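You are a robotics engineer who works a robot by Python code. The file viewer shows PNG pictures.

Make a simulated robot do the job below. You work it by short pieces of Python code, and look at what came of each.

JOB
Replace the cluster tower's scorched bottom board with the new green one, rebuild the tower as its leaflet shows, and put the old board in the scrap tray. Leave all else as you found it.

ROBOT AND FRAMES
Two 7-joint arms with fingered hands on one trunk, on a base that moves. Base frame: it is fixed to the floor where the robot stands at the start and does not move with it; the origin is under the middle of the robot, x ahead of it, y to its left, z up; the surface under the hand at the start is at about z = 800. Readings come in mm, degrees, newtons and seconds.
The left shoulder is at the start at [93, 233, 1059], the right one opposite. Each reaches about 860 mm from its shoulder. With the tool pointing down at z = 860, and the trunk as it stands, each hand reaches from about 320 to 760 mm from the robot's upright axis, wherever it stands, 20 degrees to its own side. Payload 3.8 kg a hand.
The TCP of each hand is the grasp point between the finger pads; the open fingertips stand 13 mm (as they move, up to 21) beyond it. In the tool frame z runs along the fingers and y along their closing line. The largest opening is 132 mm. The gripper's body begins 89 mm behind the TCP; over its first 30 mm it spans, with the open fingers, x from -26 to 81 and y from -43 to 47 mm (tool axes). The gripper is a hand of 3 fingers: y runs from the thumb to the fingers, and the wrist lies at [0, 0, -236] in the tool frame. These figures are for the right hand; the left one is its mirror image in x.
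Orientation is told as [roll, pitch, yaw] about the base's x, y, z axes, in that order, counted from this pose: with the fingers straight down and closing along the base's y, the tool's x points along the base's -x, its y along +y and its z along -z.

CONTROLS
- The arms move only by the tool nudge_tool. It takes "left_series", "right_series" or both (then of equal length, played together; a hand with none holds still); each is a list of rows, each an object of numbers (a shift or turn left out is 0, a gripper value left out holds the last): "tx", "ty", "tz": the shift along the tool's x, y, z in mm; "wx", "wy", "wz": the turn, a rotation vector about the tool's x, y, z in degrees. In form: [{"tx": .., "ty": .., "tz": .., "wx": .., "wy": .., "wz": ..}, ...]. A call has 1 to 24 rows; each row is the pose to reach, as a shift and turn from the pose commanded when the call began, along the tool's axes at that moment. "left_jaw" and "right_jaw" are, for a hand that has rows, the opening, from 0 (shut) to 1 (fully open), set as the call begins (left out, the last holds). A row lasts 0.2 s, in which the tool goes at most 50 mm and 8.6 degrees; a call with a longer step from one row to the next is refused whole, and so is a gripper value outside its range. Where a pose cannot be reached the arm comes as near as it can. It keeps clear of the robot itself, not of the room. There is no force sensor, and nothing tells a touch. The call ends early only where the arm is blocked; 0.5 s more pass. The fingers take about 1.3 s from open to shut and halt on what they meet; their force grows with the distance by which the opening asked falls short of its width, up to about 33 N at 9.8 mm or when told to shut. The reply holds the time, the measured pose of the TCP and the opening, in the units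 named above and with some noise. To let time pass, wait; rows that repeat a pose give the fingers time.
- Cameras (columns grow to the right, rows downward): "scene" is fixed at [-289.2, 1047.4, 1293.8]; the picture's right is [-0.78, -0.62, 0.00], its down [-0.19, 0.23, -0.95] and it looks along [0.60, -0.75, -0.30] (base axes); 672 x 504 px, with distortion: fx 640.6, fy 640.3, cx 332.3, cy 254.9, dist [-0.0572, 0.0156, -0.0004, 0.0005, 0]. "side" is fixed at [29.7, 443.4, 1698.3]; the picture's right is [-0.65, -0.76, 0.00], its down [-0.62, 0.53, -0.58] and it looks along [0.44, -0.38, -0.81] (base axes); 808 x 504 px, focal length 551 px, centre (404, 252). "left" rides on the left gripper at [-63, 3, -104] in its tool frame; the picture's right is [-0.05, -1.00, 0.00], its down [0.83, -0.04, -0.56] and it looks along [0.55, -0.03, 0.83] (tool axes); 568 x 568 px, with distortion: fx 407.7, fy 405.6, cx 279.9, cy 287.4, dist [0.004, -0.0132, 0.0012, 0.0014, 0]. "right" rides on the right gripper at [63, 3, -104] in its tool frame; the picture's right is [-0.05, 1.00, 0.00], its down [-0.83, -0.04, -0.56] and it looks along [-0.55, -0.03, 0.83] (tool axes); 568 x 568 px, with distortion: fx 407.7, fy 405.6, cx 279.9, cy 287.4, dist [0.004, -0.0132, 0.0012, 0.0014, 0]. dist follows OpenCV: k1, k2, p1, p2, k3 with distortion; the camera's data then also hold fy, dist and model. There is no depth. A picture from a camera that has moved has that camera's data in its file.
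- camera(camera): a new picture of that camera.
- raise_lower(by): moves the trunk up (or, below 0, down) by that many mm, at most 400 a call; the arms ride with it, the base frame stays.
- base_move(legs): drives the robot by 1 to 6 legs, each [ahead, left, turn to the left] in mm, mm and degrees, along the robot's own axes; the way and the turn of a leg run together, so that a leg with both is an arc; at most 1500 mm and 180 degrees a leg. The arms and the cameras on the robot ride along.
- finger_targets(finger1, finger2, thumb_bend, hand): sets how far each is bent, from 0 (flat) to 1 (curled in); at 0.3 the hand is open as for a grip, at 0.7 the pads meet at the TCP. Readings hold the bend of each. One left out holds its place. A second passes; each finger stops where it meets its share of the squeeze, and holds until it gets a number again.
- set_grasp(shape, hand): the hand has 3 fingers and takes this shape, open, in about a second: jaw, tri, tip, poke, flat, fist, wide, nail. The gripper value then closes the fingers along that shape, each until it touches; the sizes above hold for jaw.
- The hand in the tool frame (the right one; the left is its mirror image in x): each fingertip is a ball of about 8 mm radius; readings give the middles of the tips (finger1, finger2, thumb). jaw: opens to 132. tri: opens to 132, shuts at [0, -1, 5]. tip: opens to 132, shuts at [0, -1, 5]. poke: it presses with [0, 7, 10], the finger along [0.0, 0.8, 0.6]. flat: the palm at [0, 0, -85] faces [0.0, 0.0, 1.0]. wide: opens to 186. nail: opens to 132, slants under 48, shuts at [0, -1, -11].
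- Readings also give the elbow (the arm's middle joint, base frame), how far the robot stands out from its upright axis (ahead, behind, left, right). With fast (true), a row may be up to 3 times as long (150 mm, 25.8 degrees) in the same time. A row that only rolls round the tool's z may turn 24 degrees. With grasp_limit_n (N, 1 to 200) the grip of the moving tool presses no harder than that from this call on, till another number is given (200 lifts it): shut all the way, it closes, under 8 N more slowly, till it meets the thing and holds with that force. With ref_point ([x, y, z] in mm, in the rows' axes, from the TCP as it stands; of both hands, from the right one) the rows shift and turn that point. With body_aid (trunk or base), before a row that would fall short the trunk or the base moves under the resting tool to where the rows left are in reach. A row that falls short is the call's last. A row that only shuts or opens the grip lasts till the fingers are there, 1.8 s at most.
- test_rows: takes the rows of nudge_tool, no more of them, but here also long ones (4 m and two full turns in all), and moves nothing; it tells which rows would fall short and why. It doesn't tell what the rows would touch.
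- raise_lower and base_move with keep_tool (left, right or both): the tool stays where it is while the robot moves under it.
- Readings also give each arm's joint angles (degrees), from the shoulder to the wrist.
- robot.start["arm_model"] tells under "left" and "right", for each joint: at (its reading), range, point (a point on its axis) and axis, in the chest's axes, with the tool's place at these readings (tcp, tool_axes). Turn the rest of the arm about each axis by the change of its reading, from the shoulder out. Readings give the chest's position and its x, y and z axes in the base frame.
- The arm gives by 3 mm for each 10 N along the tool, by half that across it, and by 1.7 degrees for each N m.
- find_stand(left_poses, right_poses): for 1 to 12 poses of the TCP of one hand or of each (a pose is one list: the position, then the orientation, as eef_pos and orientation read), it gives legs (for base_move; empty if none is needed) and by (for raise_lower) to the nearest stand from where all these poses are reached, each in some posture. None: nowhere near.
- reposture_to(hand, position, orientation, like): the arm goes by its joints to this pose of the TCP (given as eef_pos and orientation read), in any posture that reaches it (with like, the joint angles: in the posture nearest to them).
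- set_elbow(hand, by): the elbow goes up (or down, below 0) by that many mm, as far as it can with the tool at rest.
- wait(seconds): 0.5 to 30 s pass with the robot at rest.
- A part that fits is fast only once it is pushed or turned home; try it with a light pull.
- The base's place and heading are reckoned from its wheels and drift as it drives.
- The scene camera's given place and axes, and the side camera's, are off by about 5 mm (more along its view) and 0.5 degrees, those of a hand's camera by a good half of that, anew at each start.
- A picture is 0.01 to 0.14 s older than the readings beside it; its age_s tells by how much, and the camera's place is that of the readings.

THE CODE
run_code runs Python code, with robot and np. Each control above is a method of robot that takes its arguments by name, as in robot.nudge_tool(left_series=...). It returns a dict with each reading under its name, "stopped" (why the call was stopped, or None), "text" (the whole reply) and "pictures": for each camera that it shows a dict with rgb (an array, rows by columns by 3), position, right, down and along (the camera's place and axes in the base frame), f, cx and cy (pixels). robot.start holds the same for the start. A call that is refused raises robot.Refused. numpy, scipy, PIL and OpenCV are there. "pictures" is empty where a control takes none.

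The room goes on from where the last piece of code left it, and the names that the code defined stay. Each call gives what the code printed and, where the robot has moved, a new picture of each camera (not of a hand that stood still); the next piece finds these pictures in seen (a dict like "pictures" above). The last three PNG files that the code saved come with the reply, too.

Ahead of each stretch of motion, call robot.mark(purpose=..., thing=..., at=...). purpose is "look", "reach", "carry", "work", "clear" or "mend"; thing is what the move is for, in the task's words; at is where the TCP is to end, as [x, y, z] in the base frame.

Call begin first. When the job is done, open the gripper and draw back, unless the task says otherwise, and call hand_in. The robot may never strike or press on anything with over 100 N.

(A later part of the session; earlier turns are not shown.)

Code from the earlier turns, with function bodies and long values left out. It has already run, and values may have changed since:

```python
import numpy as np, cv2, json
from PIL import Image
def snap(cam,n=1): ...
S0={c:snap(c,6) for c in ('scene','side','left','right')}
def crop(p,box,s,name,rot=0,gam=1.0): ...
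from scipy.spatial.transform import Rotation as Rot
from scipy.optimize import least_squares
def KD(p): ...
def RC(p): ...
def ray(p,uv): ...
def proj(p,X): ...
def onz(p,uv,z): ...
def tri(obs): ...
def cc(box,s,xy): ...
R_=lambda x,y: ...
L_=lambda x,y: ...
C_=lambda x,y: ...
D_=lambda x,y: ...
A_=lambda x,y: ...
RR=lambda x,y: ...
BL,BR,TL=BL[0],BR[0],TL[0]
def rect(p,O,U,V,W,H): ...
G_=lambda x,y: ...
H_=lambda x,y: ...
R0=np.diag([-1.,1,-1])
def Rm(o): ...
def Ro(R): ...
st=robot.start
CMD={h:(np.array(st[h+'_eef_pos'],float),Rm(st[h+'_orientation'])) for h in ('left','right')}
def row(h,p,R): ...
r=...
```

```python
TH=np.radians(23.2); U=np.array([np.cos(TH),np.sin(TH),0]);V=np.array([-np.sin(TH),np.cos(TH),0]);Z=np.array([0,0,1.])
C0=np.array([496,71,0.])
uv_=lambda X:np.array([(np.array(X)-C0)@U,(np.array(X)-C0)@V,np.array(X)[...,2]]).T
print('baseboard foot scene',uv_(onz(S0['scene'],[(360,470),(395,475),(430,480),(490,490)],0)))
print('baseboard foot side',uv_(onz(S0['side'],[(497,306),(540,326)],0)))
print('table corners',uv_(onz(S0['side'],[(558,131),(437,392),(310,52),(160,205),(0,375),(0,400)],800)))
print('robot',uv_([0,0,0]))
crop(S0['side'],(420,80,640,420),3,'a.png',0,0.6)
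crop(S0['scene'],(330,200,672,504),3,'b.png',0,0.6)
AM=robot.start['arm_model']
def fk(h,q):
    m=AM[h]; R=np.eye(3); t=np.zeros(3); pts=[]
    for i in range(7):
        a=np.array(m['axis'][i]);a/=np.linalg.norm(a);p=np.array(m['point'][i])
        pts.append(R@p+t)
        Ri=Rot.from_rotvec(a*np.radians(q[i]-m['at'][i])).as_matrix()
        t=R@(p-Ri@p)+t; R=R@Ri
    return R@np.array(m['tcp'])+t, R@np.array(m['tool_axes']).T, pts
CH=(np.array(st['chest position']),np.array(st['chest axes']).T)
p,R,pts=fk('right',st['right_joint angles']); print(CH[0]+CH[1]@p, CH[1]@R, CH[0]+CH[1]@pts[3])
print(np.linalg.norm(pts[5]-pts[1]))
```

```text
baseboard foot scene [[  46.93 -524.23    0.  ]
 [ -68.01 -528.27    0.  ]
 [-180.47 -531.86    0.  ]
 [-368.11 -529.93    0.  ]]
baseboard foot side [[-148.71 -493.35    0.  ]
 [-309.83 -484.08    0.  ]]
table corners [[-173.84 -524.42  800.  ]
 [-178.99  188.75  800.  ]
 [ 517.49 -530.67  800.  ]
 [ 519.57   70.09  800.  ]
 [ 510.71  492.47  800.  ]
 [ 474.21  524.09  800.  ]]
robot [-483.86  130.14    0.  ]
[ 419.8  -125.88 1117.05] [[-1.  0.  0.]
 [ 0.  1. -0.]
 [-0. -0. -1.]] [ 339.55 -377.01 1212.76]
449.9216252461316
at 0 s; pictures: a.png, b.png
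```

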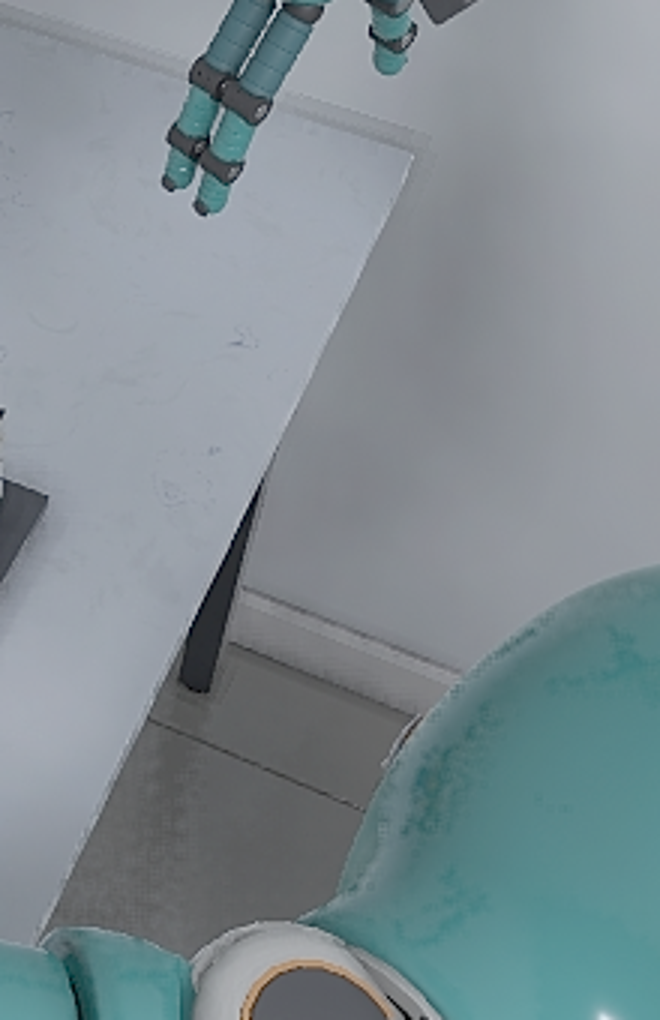

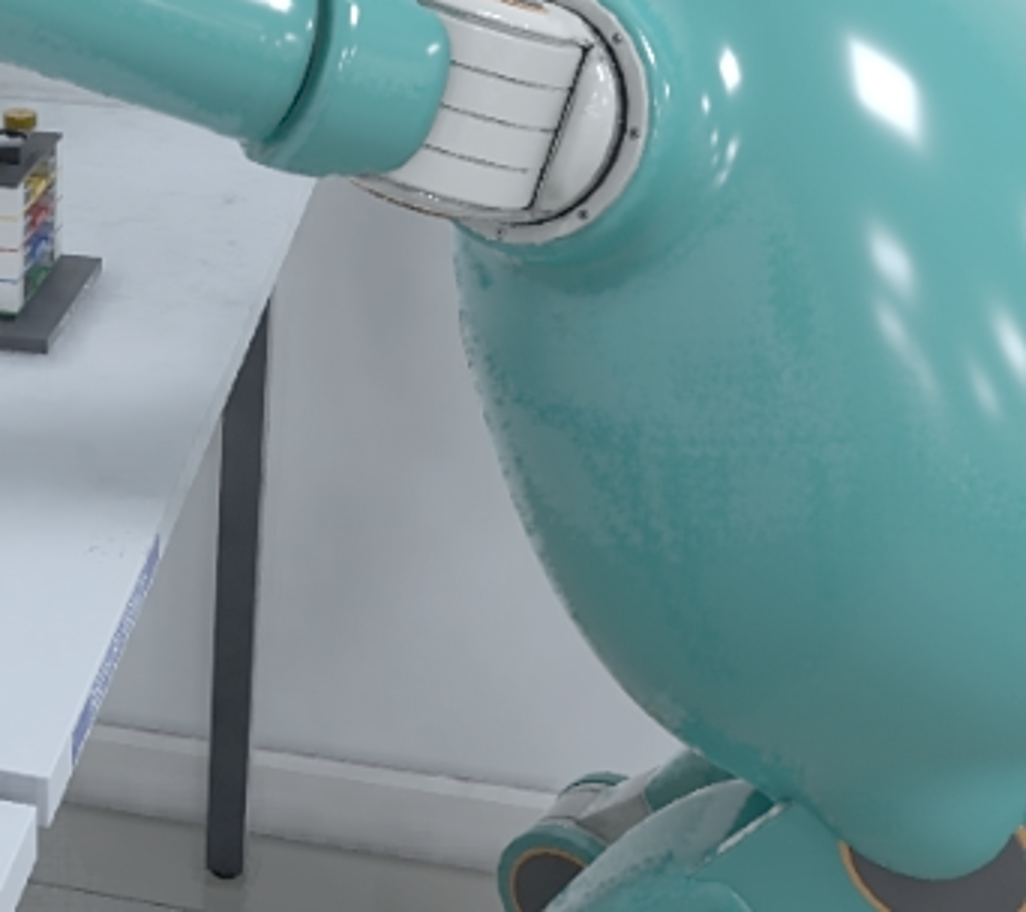

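```python
robot.mark(purpose='reach',thing='right nut of the cluster tower',at=[508,-7,1115])
r=robot.base_move(legs=[[59,-69,23]])
print(r['text'])
LAST=r
```

```text
clock: 2.0
left_eef_pos: [437.2, 432.3, 1059.3]
left_orientation: [0.0, 0.0, 23.7]
left_width: 131.8
left_shape: jaw
left_bend: [0.3, 0.3, 0.3]
left_fingertips: [[-11.9, 73.6, 5.5], [11.9, 73.5, 4.5], [0.0, -74.7, 3.8]]
left_joint angles: [127.6, 76.9, -64.2, 83.7, -74.6, 115.2, -49.2]
left_elbow: [172.8, 484.4, 1162.6]
right_eef_pos: [506.6, -0.6, 1116.9]
right_orientation: [0.0, -0.1, 23.7]
right_width: 131.6
right_shape: jaw
right_bend: [0.3, 0.3, 0.3]
right_fingertips: [[11.8, 74.1, 5.5], [-11.7, 73.1, 5.2], [0.0, -74.4, 4.3]]
right_joint angles: [140.2, 63.0, -60.9, 98.5, 122.2, -115.2, -12.2]
right_elbow: [533.2, -261.6, 1213.4]
trunk travel left (down, up): [-350.0, 132.0]
robot x, y, heading: [71.0, -51.5, 23.5]
stands out: [618.0, 280.0, 519.0, 450.0]
chest position: [112.6, -34.5, 1048.9]
chest axes: [[0.8001, 0.3516, -0.486], [-0.4023, 0.9155, 0.0001], [0.445, 0.1955, 0.8739]]
at 2 s; pictures: scene, right, left, side
```

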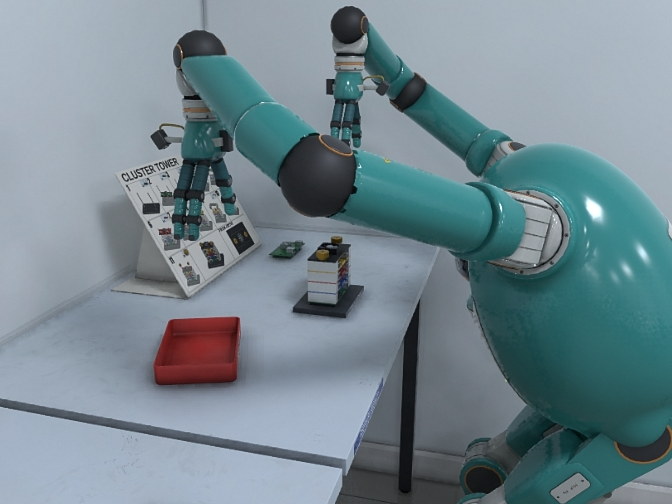

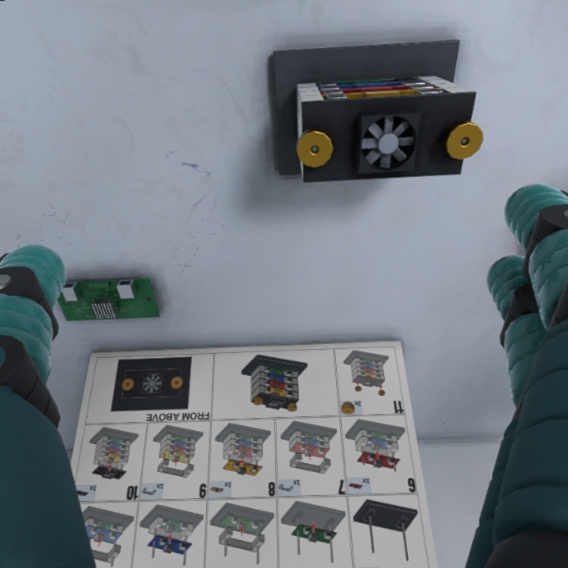

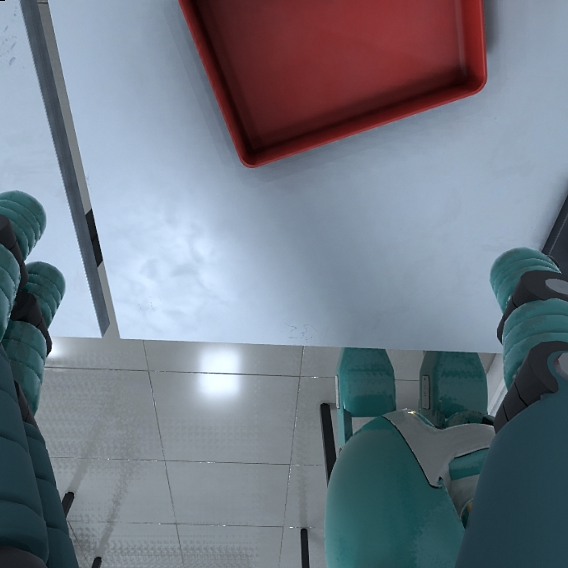

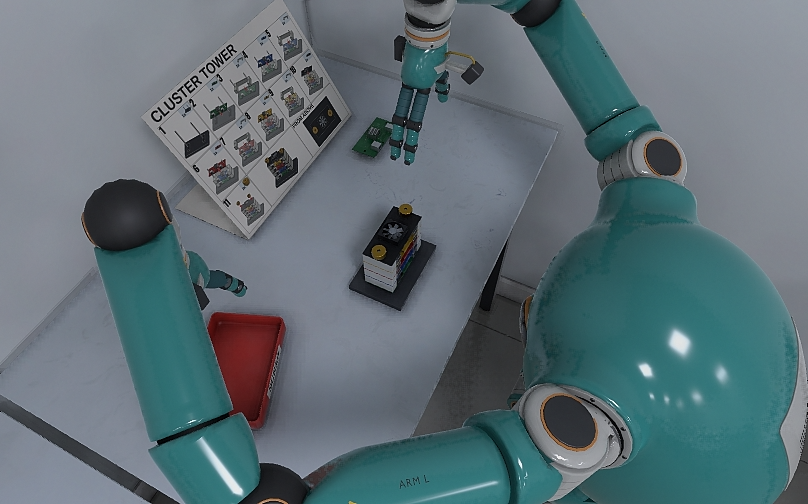

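```python
ps=[robot.camera(camera='right') for _ in range(8)]
print(ps[0].keys())
for q in ps: p=q['pictures']['right']; print(p['position'],p['along'],p['right'])
S1={c:snap(c,8) for c in ('left','right')}
crop(S1['right'],(70,330,450,568),3.6,'a.png',180,0.9)
crop(S1['right'],(260,25,500,200),5,'b.png',180,0.7)
crop(S1['right'],(50,265,170,330),9,'c.png',180,0.7)
```

```text
dict_keys(['stopped', 'text', 'taken', 'pictures'])
[ 449.   -22.3 1220.7] [ 0.52  0.2  -0.83] [-0.35  0.94 -0.  ]
[ 449.   -22.3 1220.7] [ 0.52  0.2  -0.83] [-0.35  0.94 -0.  ]
[ 449.   -22.3 1220.7] [ 0.52  0.2  -0.83] [-0.35  0.94 -0.  ]
[ 449.   -22.3 1220.7] [ 0.52  0.2  -0.83] [-0.35  0.94 -0.  ]
[ 449.   -22.3 1220.7] [ 0.52  0.2  -0.83] [-0.35  0.94 -0.  ]
[ 449.   -22.3 1220.7] [ 0.52  0.2  -0.83] [-0.35  0.94 -0.  ]
[ 449.   -22.3 1220.7] [ 0.52  0.2  -0.83] [-0.35  0.94 -0.  ]
[ 449.   -22.3 1220.7] [ 0.52  0.2  -0.83] [-0.35  0.94 -0.  ]
at 2 s; pictures: a.png, b.png, c.png
```

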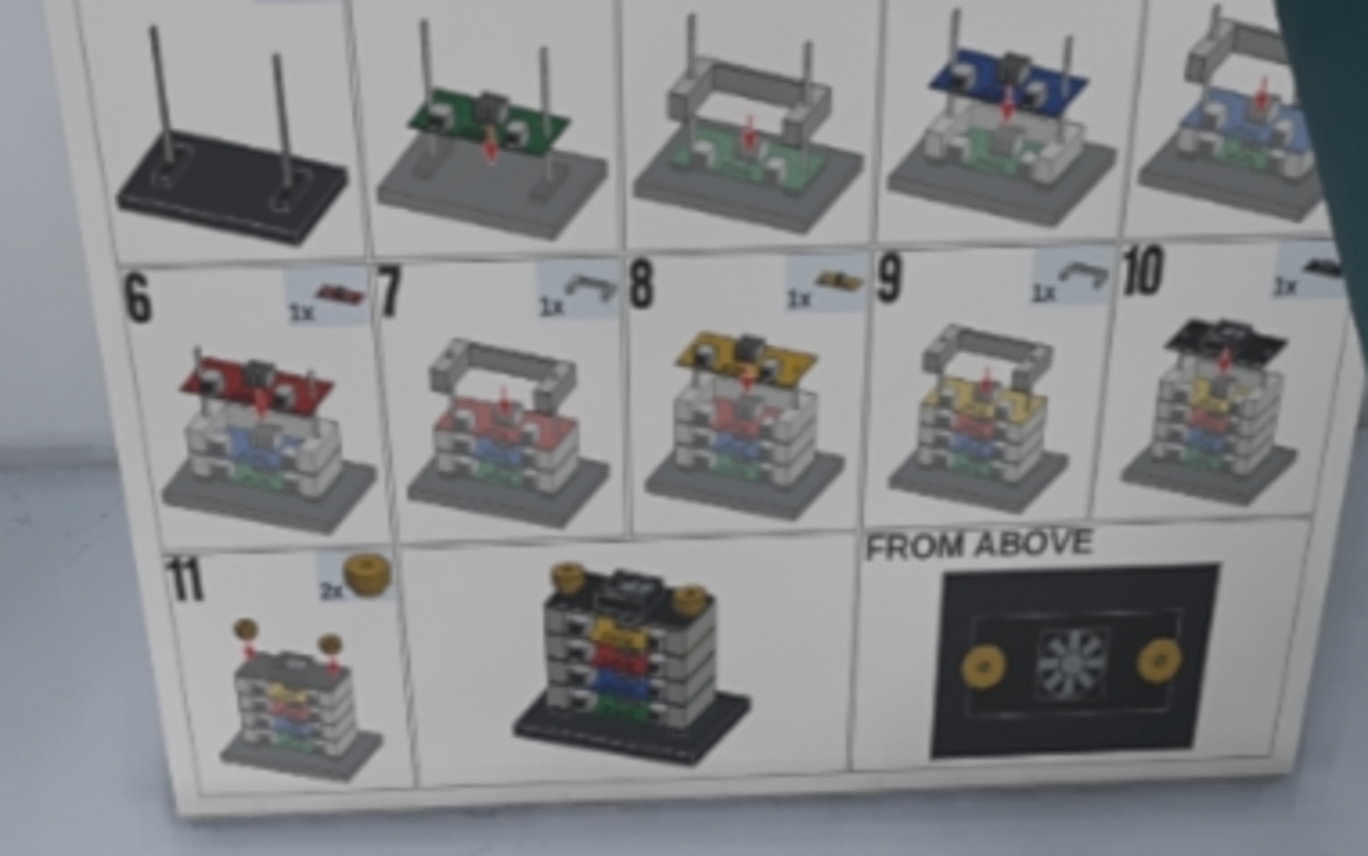

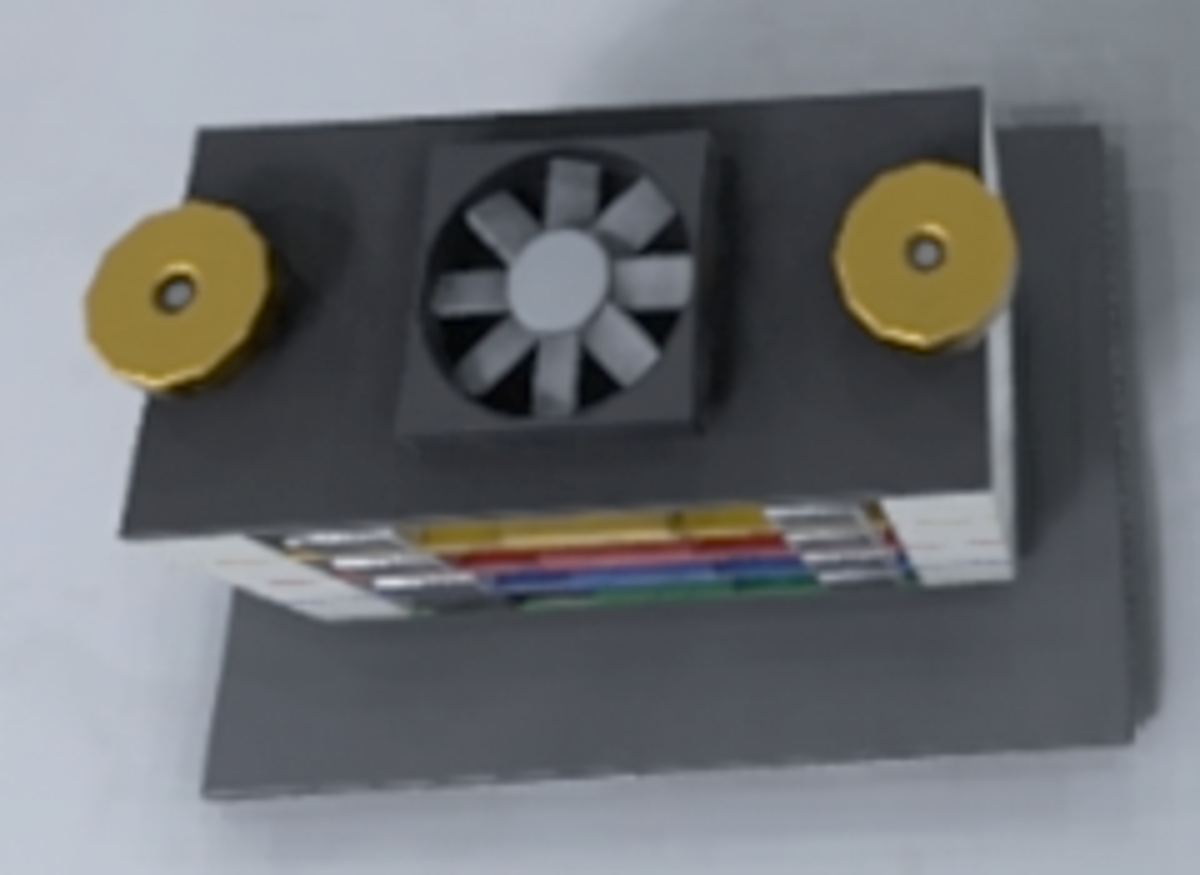

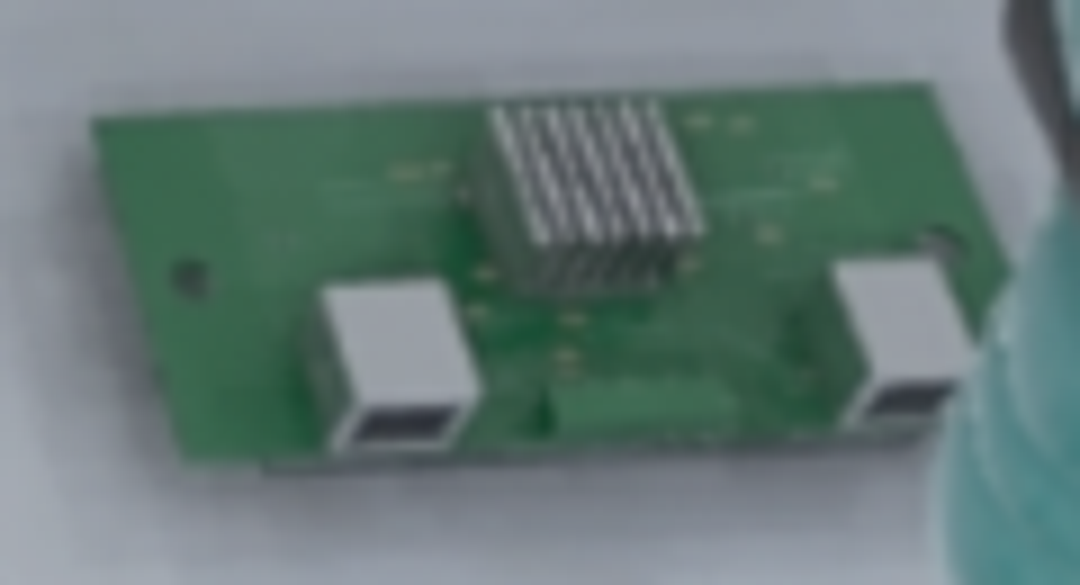

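```python
def cr(box,s,xy,rot=0):
    if rot==180: return np.array([box[2]-(xy[0]+.5)/s-.5,box[3]-(xy[1]+.5)/s-.5])
    return cc(box,s,xy)
from scipy import ndimage as ndi
def gold(p):
    a=p['rgb'].astype(float); hsv=cv2.cvtColor(p['rgb'],cv2.COLOR_RGB2HSV)
    m=(hsv[...,0]>15)&(hsv[...,0]<32)&(hsv[...,1]>110)&(hsv[...,2]>85)
    return m
b=(260,25,500,200)
for n,xy in (('nutR',(926,256)),('nutL',(176,293))):
    print(n,onz(S1['right'],cr(b,5,xy,180),925), onz(S1['right'],cr(b,5,xy,180),922))
for xy in ((198,129),(980,88),(990,491),(120,537)):
    print(onz(S1['right'],cr(b,5,xy,180),908))
for h in CMD: CMD[h]=(np.array(LAST[h+'_eef_pos'],float),Rm(LAST[h+'_orientation']))
rows=[row('right',[515,22,1030],Rm([0,0,-50])),row('right',[515,22,925],Rm([0,0,-125]))]
rows+=[row('right',[515,22,925],Rm([0,0,y])) for y in (-60,0,60,120,150,170,190)]
print(robot.test_rows(right_series=rows)['text'])
def ik(h,p,R,q0,CHs=None):
    c=CHs or CH
    def f(q):
        pp,RR,_=fk(h,q); e=c[0]+c[1]@pp-p; w=Rot.from_matrix((c[1]@RR).T@R).as_rotvec()*300
        return np.r_[e,w,(q-q0)*0.02]
    lo,hi=np.array(AM[h]['range']).T
    s=least_squares(f,np.clip(q0,lo+.1,hi-.1),bounds=(lo,hi)); 
    return s.x,np.linalg.norm(s.fun[:6]),c[0]+c[1]@fk(h,s.x)[2][3]
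CH=(np.array(LAST['chest position']),np.array(LAST['chest axes']).T)
print(ik('right',np.array([515,22,925.]),Rm([0,0,23]),np.array(LAST['right_joint angles'])))
print(ik('left',np.array([476,118,925.]),Rm([0,0,23]),np.array(LAST['left_joint angles'])))
```

```text
nutR [513.97  28.02 925.  ] [514.63  28.53 922.  ]
nutL [471.98 124.4  925.  ] [472.21 125.89 922.  ]
[495.57 144.26 908.  ]
[544.6   33.34 908.  ]
[490.85   9.42 908.  ]
[442.31 120.59 908.  ]
every row is in reach
right fingertips at the last pose, as now bent (base frame): [[540.0, -49.0, 919.0], [516.0, -53.0, 919.0], [502.0, 96.0, 920.0]]
(array([121.03,  63.33, -68.36, 115.78, 105.32, -95.41,  -8.11]), np.float64(0.004521344451607083), array([ 563.41, -270.92, 1125.48]))
(array([125.22,  42.7 , -69.53, 102.55, -77.46,  96.18,  -1.85]), np.float64(0.007519493272055334), array([ 325.76,  373.8 , 1122.89]))
at 2 s; pictures: scene, side
```

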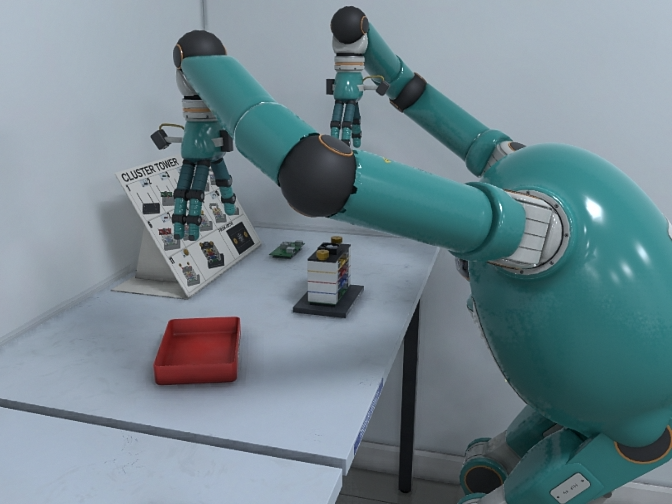

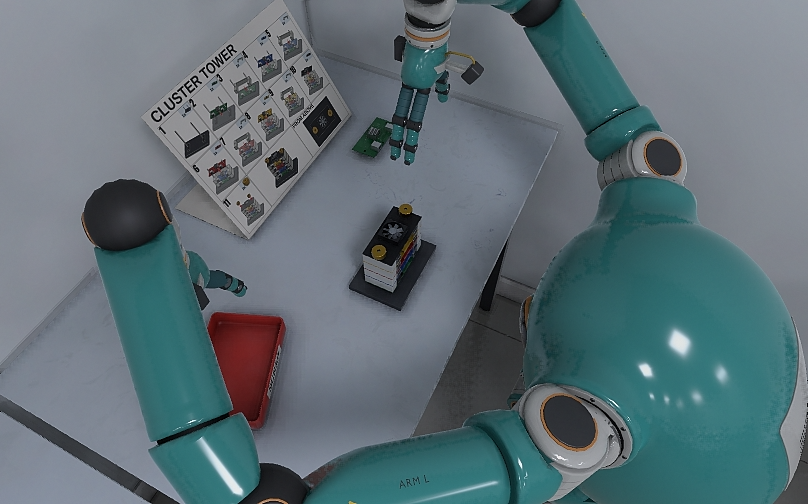

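```python
from scipy.spatial.transform import Slerp
LOG=[]   # (hand,tag,picture,tcp pos,tcp R)
def meas(r,h): return np.array(r[h+'_eef_pos'],float),Rm(r[h+'_orientation'])
def Y(yaw): return Rm([0,0,yaw])
def seg(p0,R0_,p1,R1,step=40,ang=8.0,n=None,ease=True):
    p0=np.array(p0,float);p1=np.array(p1,float)
    w=Rot.from_matrix(R0_.T@R1).as_rotvec(); d=np.linalg.norm(p1-p0); a=np.degrees(np.linalg.norm(w))
    n=n or max(1,int(np.ceil(max(d/step,a/ang)-1e-6)))
    return [(p0+(p1-p0)*k/n,R0_@Rot.from_rotvec(w*k/n).as_matrix()) for k in range(1,n+1)]
def play(right=None,left=None,rj=None,lj=None,tag='',quiet=False,**kw):
    global LAST,CH
    P_={'right':right,'left':left}; P_={h:list(v) for h,v in P_.items() if v}
    n=max(len(v) for v in P_.values())
    for h in P_: P_[h]+= [P_[h][-1]]*(n-len(P_[h]))
    first=True
    nch=int(np.ceil(n/24)); edges=[round(i*n/nch) for i in range(nch+1)]
    for a,b in zip(edges[:-1],edges[1:]):
        args=dict(kw)
        for h,v in P_.items():
            args[h+'_series']=[row(h,*x) for x in v[a:b]]
            j={'right':rj,'left':lj}[h]
            if first and j is not None: args[h+'_jaw']=float(j)
        first=False
        r=robot.nudge_tool(**args); LAST=r
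        for h,v in P_.items(): CMD[h]=(np.array(v[b-1][0],float),v[b-1][1])
        if r['stopped']:
            print('STOPPED',r['stopped']); print(r['text']); raise RuntimeError('stopped')
    CH=(np.array(r['chest position']),np.array(r['chest axes']).T)
    for h in P_:
        p,R=meas(r,h)
        if not quiet: print(tag,h,'t',r['clock'],'pos',p,'ori',r[h+'_orientation'],'err',p-CMD[h][0],Rot.from_matrix(R@CMD[h][1].T).as_rotvec(degrees=True),'w',r[h+'_width'],'tips',r[h+'_fingertips'],'q',r[h+'_joint angles'])
    return r
PIC={}
def look(h,tag,n=4):
    p=snap(h,n); p['tcp']=meas(LAST,h); p['cmd']=CMD[h]; p['hand']=h; p['tips']=np.array(LAST[h+'_fingertips']); PIC[tag]=p; return p
look('right','r0',8)
robot.mark(purpose='reach',thing='right nut',at=[514,28,965])
play(right=seg(*CMD['right'],[512,20,1030],Y(-40)),rj=0.34); look('right','r1')
play(right=seg(*CMD['right'],[514,28,962],Y(-120))); look('right','r2')
print(LAST['text'])
crop(PIC['r1'],(0,0,568,568),2,'a.png');crop(PIC['r2'],(0,0,568,568),2,'b.png')
```

```text
right t 4.0 pos [ 513.2   21.  1029.1] ori [-0.2, 0.0, -40.0] err [ 1.2  1.  -0.9] [-0.15  0.13  0.  ] w 38.7 tips [[12.2, 24.9, 5.5], [-11.9, 24.6, 5.6], [-0.1, -27.3, 3.1]] q [144.5, 65.4, -81.7, 106.9, 121.0, -96.3, 47.9]
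 right t 6.6 pos [515.4  26.8 959.8] ori [0.1, -0.1, -119.8] err [ 1.4 -1.2 -2.2] [-0.14 -0.04  0.2 ] w 43.6 tips [[12.1, 30.5, 5.5], [-11.8, 30.2, 5.1], [0.2, -31.6, 3.5]] q [148.0, 64.6, -97.1, 112.7, 118.7, -81.9, 127.2]
clock: 6.6
left_eef_pos: [437.2, 432.3, 1059.6]
left_orientation: [0.0, 0.0, 23.7]
left_width: 131.8
left_shape: jaw
left_bend: [0.3, 0.3, 0.3]
left_fingertips: [[-11.9, 73.6, 5.5], [11.9, 73.5, 4.5], [0.0, -74.7, 3.8]]
left_joint angles: [127.7, 76.9, -64.2, 83.6, -74.6, 115.3, -49.2]
left_elbow: [176.2, 480.3, 1157.4]
right_eef_pos: [515.4, 26.8, 959.8]
right_orientation: [0.1, -0.1, -119.8]
right_width: 43.6
right_shape: jaw
right_bend: [0.56, 0.56, 0.57]
right_fingertips: [[12.1, 30.5, 5.5], [-11.8, 30.2, 5.1], [0.2, -31.6, 3.5]]
right_joint angles: [148.0, 64.6, -97.1, 112.7, 118.7, -81.9, 127.2]
right_elbow: [525.1, -265.6, 1226.8]
right joints allow a turn about the tool's z of: [50.0, -310.0]
trunk travel left (down, up): [-350.0, 132.0]
robot x, y, heading: [71.2, -51.6, 23.5]
stands out: [618.0, 280.0, 519.0, 449.0]
chest position: [114.8, -35.1, 1049.0]
chest axes: [[0.7996, 0.3517, -0.4868], [-0.4026, 0.9154, 0.0], [0.4456, 0.196, 0.8735]]
at 7 s; pictures: scene, right, side, a.png, b.png
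```

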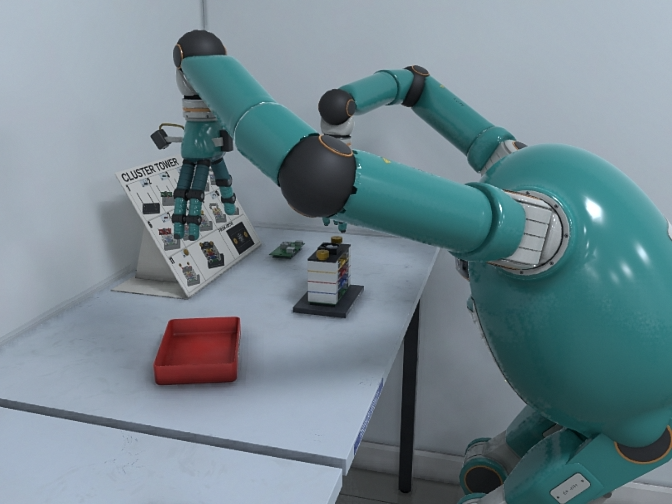

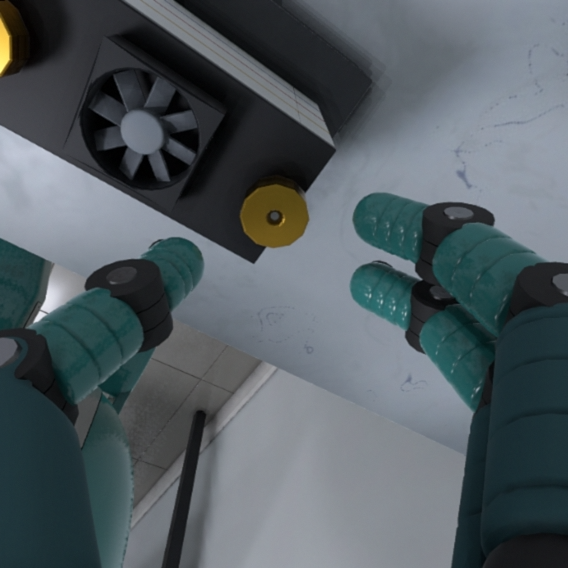

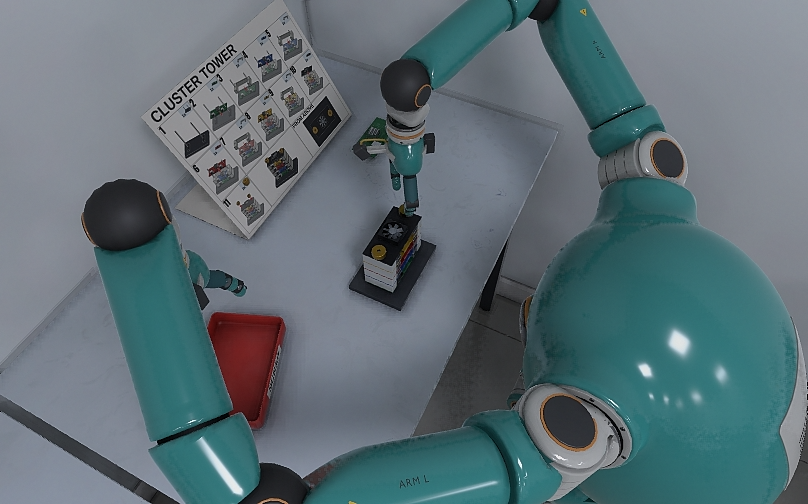

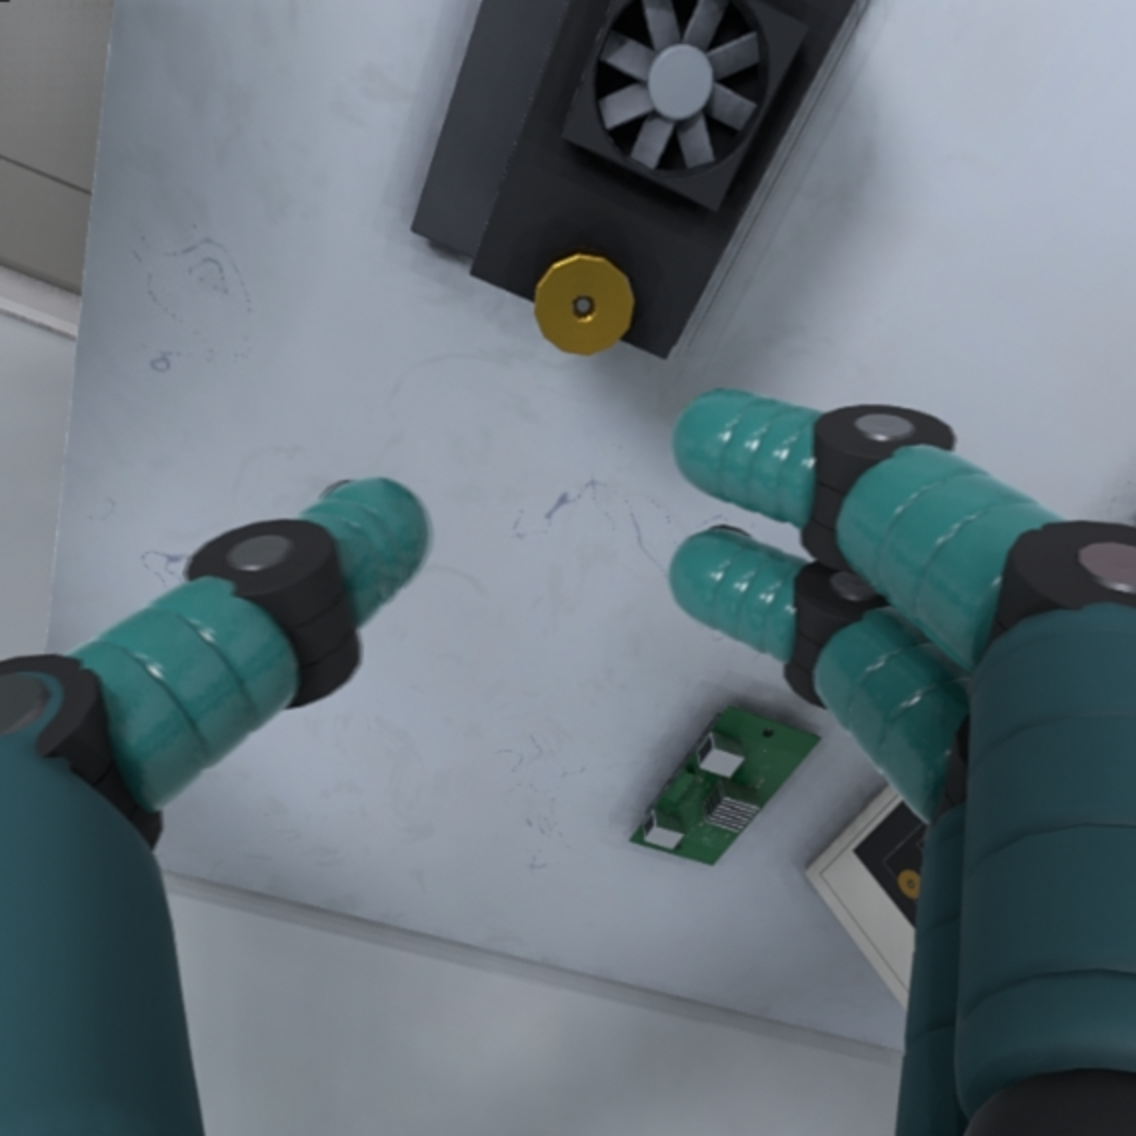

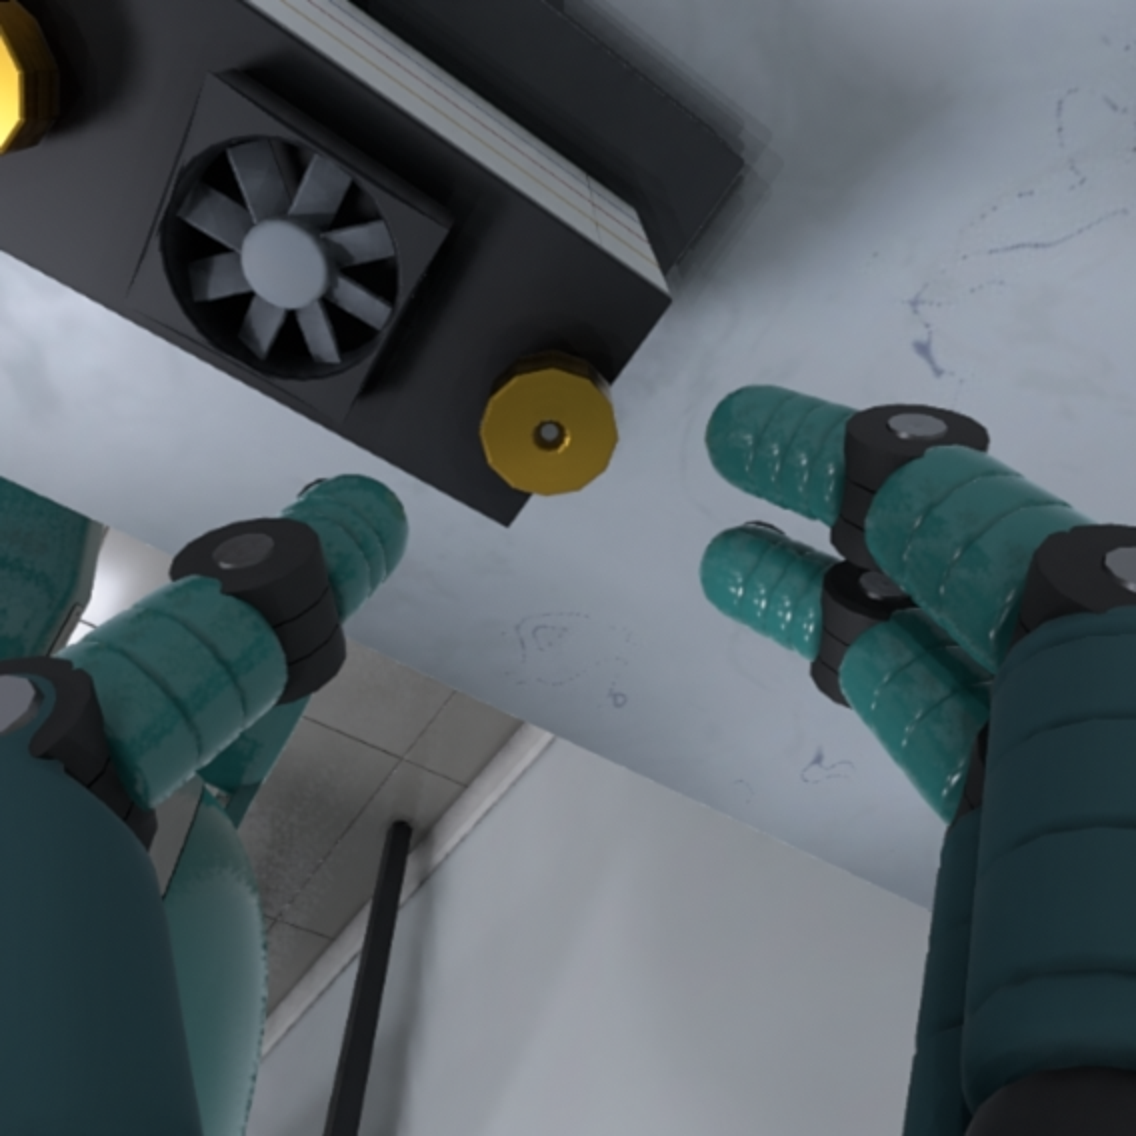

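```python
def mount(p):
    t,R=p['tcp']; return R.T@(p['position']-t), RC(p)@R
for k in ('r0','r1','r2'): print(k,*mount(PIC[k]))
def toolcam(p,pos,M):
    q=dict(p); q['position']=np.array(pos); q['right'],q['down'],q['along']=M; return q
def ballpts(p,c,r,n=60):
    d=c-p['position'];D=np.linalg.norm(d);d/=D
    a=np.cross(d,[0.3,0.2,1]);a/=np.linalg.norm(a);b=np.cross(d,a)
    t=np.linspace(0,2*np.pi,n,endpoint=False); rr=r*np.sqrt(1-(r/D)**2)
    return c-d*r*r/D+rr*(np.outer(np.cos(t),a)+np.outer(np.sin(t),b))
def over(p,box,s,name,pts=(),lines=(),gam=0.8,grid=0):
    a=(255*(p['rgb']/255.)**gam).astype(np.uint8)
    im=np.array(Image.fromarray(a).crop(box).resize((int((box[2]-box[0])*s),int((box[3]-box[1])*s)),Image.BICUBIC))
    T=lambda uv:(np.array(uv,float).reshape(-1,2)-box[:2]+.5)*s-.5
    cols=[(255,0,0),(255,255,0),(0,255,255),(255,0,255),(0,255,0),(255,128,0)]
    for i,P_ in enumerate(pts):
        for x in T(P_): cv2.circle(im,(int(x[0]*16),int(x[1]*16)),24,cols[i%6],-1,cv2.LINE_AA,4)
    for i,L in enumerate(lines):
        cv2.polylines(im,[(T(L)*16).astype(np.int32)],True,cols[i%6],1,cv2.LINE_AA,4)
    if name: Image.fromarray(im).save(name)
    return im
p=PIC['r2']; tc=toolcam(p,*mount(p))
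over(p,(120,120,440,340),4,'a.png',lines=[proj(tc,ballpts(tc,c,8)) for c in p['tips']])
q=lambda k,x,y:(PIC[k],cc((0,0),2,(x,y)))
b=(260,25,500,200); q0=lambda x,y:(PIC['r0'],cr(b,5,(x,y),180))
print('nut',tri([q0(926,256),q('r1',584,305),q('r2',549,432)]))
print('lid NR',tri([q0(990,491),q('r1',470,274),q('r2',509,527)]))
print('lid FR',tri([q0(980,88),q('r1',666,358),q('r2',671,298)]))
print('hub',tri([q0(558,281),q('r1',681,82),q('r2',284,264)]))
```

```text
r0 [  61.28    3.28 -103.91] [[-0.05  1.    0.  ]
 [-0.83 -0.04 -0.56]
 [-0.55 -0.03  0.83]]
r1 [  62.63    2.76 -104.11] [[-0.05  1.    0.  ]
 [-0.83 -0.04 -0.56]
 [-0.56 -0.03  0.83]]
r2 [  63.08    1.98 -104.01] [[-0.05  1.   -0.  ]
 [-0.83 -0.05 -0.56]
 [-0.56 -0.03  0.83]]
nut (array([513.41,  28.48, 922.69]), [array([ 0.7, -1.4]), array([ 1.8, -0.1]), array([2.1, 1.4])])
lid NR (array([489.83,   9.34, 908.64]), [array([ 0.5, -1.3]), array([1.8, 0.1]), array([1.3, 1.1])])
lid FR (array([543.68,  33.21, 907.34]), [array([ 0.3, -1.4]), array([ 2.3, -0.2]), array([1.8, 1.6])])
hub (array([492.1 ,  77.17, 920.01]), [array([ 1.2, -1.2]), array([ 2.6, -0.2]), array([3.5, 2.7])])
at 7 s; pictures: a.png
```

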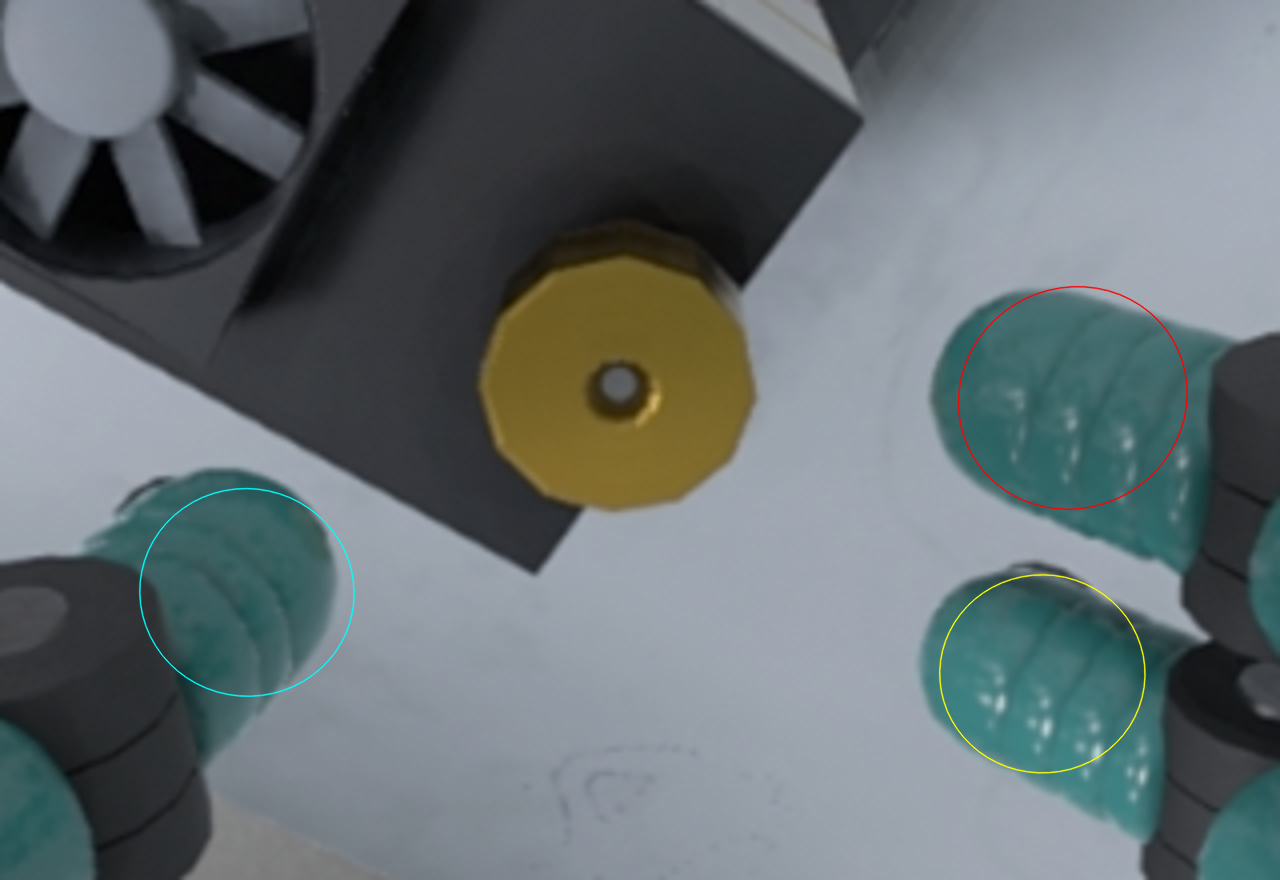

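```python
NOM={'right':(np.array([63,3,-104.]),None),'left':(np.array([-63,3,-104.]),None)}
def orth(M): U_,_,Vt=np.linalg.svd(M); return U_@Vt
NOM['right']=(NOM['right'][0],orth(np.mean([mount(PIC[k])[1] for k in ('r0','r1','r2')],0)))
print(np.round(NOM['right'][1],4).tolist())
def camtcp(p):
    t,M=NOM[p['hand']]; R=RC(p).T@M; return p['position']-R@t,R
for k in ('r0','r1','r2'):
    t,R=camtcp(PIC[k]); print(k,t,Ro(R),'cmd',t-PIC[k]['cmd'][0],'read',t-PIC[k]['tcp'][0])
# ortho views of table
def ortho(p,z,x0,x1,y0,y1,res=0.5):
    W=int((x1-x0)/res);H=int((y1-y0)/res)
    return rect(p,np.array([x0,y1,z]),np.array([res*(W-1),0,0]),np.array([0,-res*(H-1),0]),W,H)
ims=[]
for k in ('r0','r1','r2'):
    o=ortho(PIC[k],800,430,760,-290,60,0.6); g=cv2.cvtColor(o,cv2.COLOR_RGB2GRAY).astype(np.float32)
    hp=g-cv2.GaussianBlur(g,(0,0),6); ims.append(np.clip(160+hp*8,0,255).astype(np.uint8))
Image.fromarray(np.hstack(ims)).save('a.png')
Image.fromarray(np.dstack(ims)).resize((1100,1166)).save('b.png')
```

```text
[[-0.0523, 0.9986, 0.0008], [-0.8301, -0.043, -0.5559], [-0.5551, -0.0297, 0.8312]]
r0 [ 507.99    0.35 1116.77] [-0.   -0.06 23.73] cmd [ 1.39  0.95 -0.13] read [ 1.39  0.95 -0.13]
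r1 [ 513.29   20.5  1029.23] [ -0.28  -0.01 -39.94] cmd [ 1.29  0.5  -0.77] read [ 0.09 -0.5   0.13]
r2 [514.58  27.31 959.83] [   0.19   -0.12 -119.89] cmd [ 0.58 -0.69 -2.17] read [-0.82  0.51  0.03]
at 7 s; pictures: a.png, b.png
```

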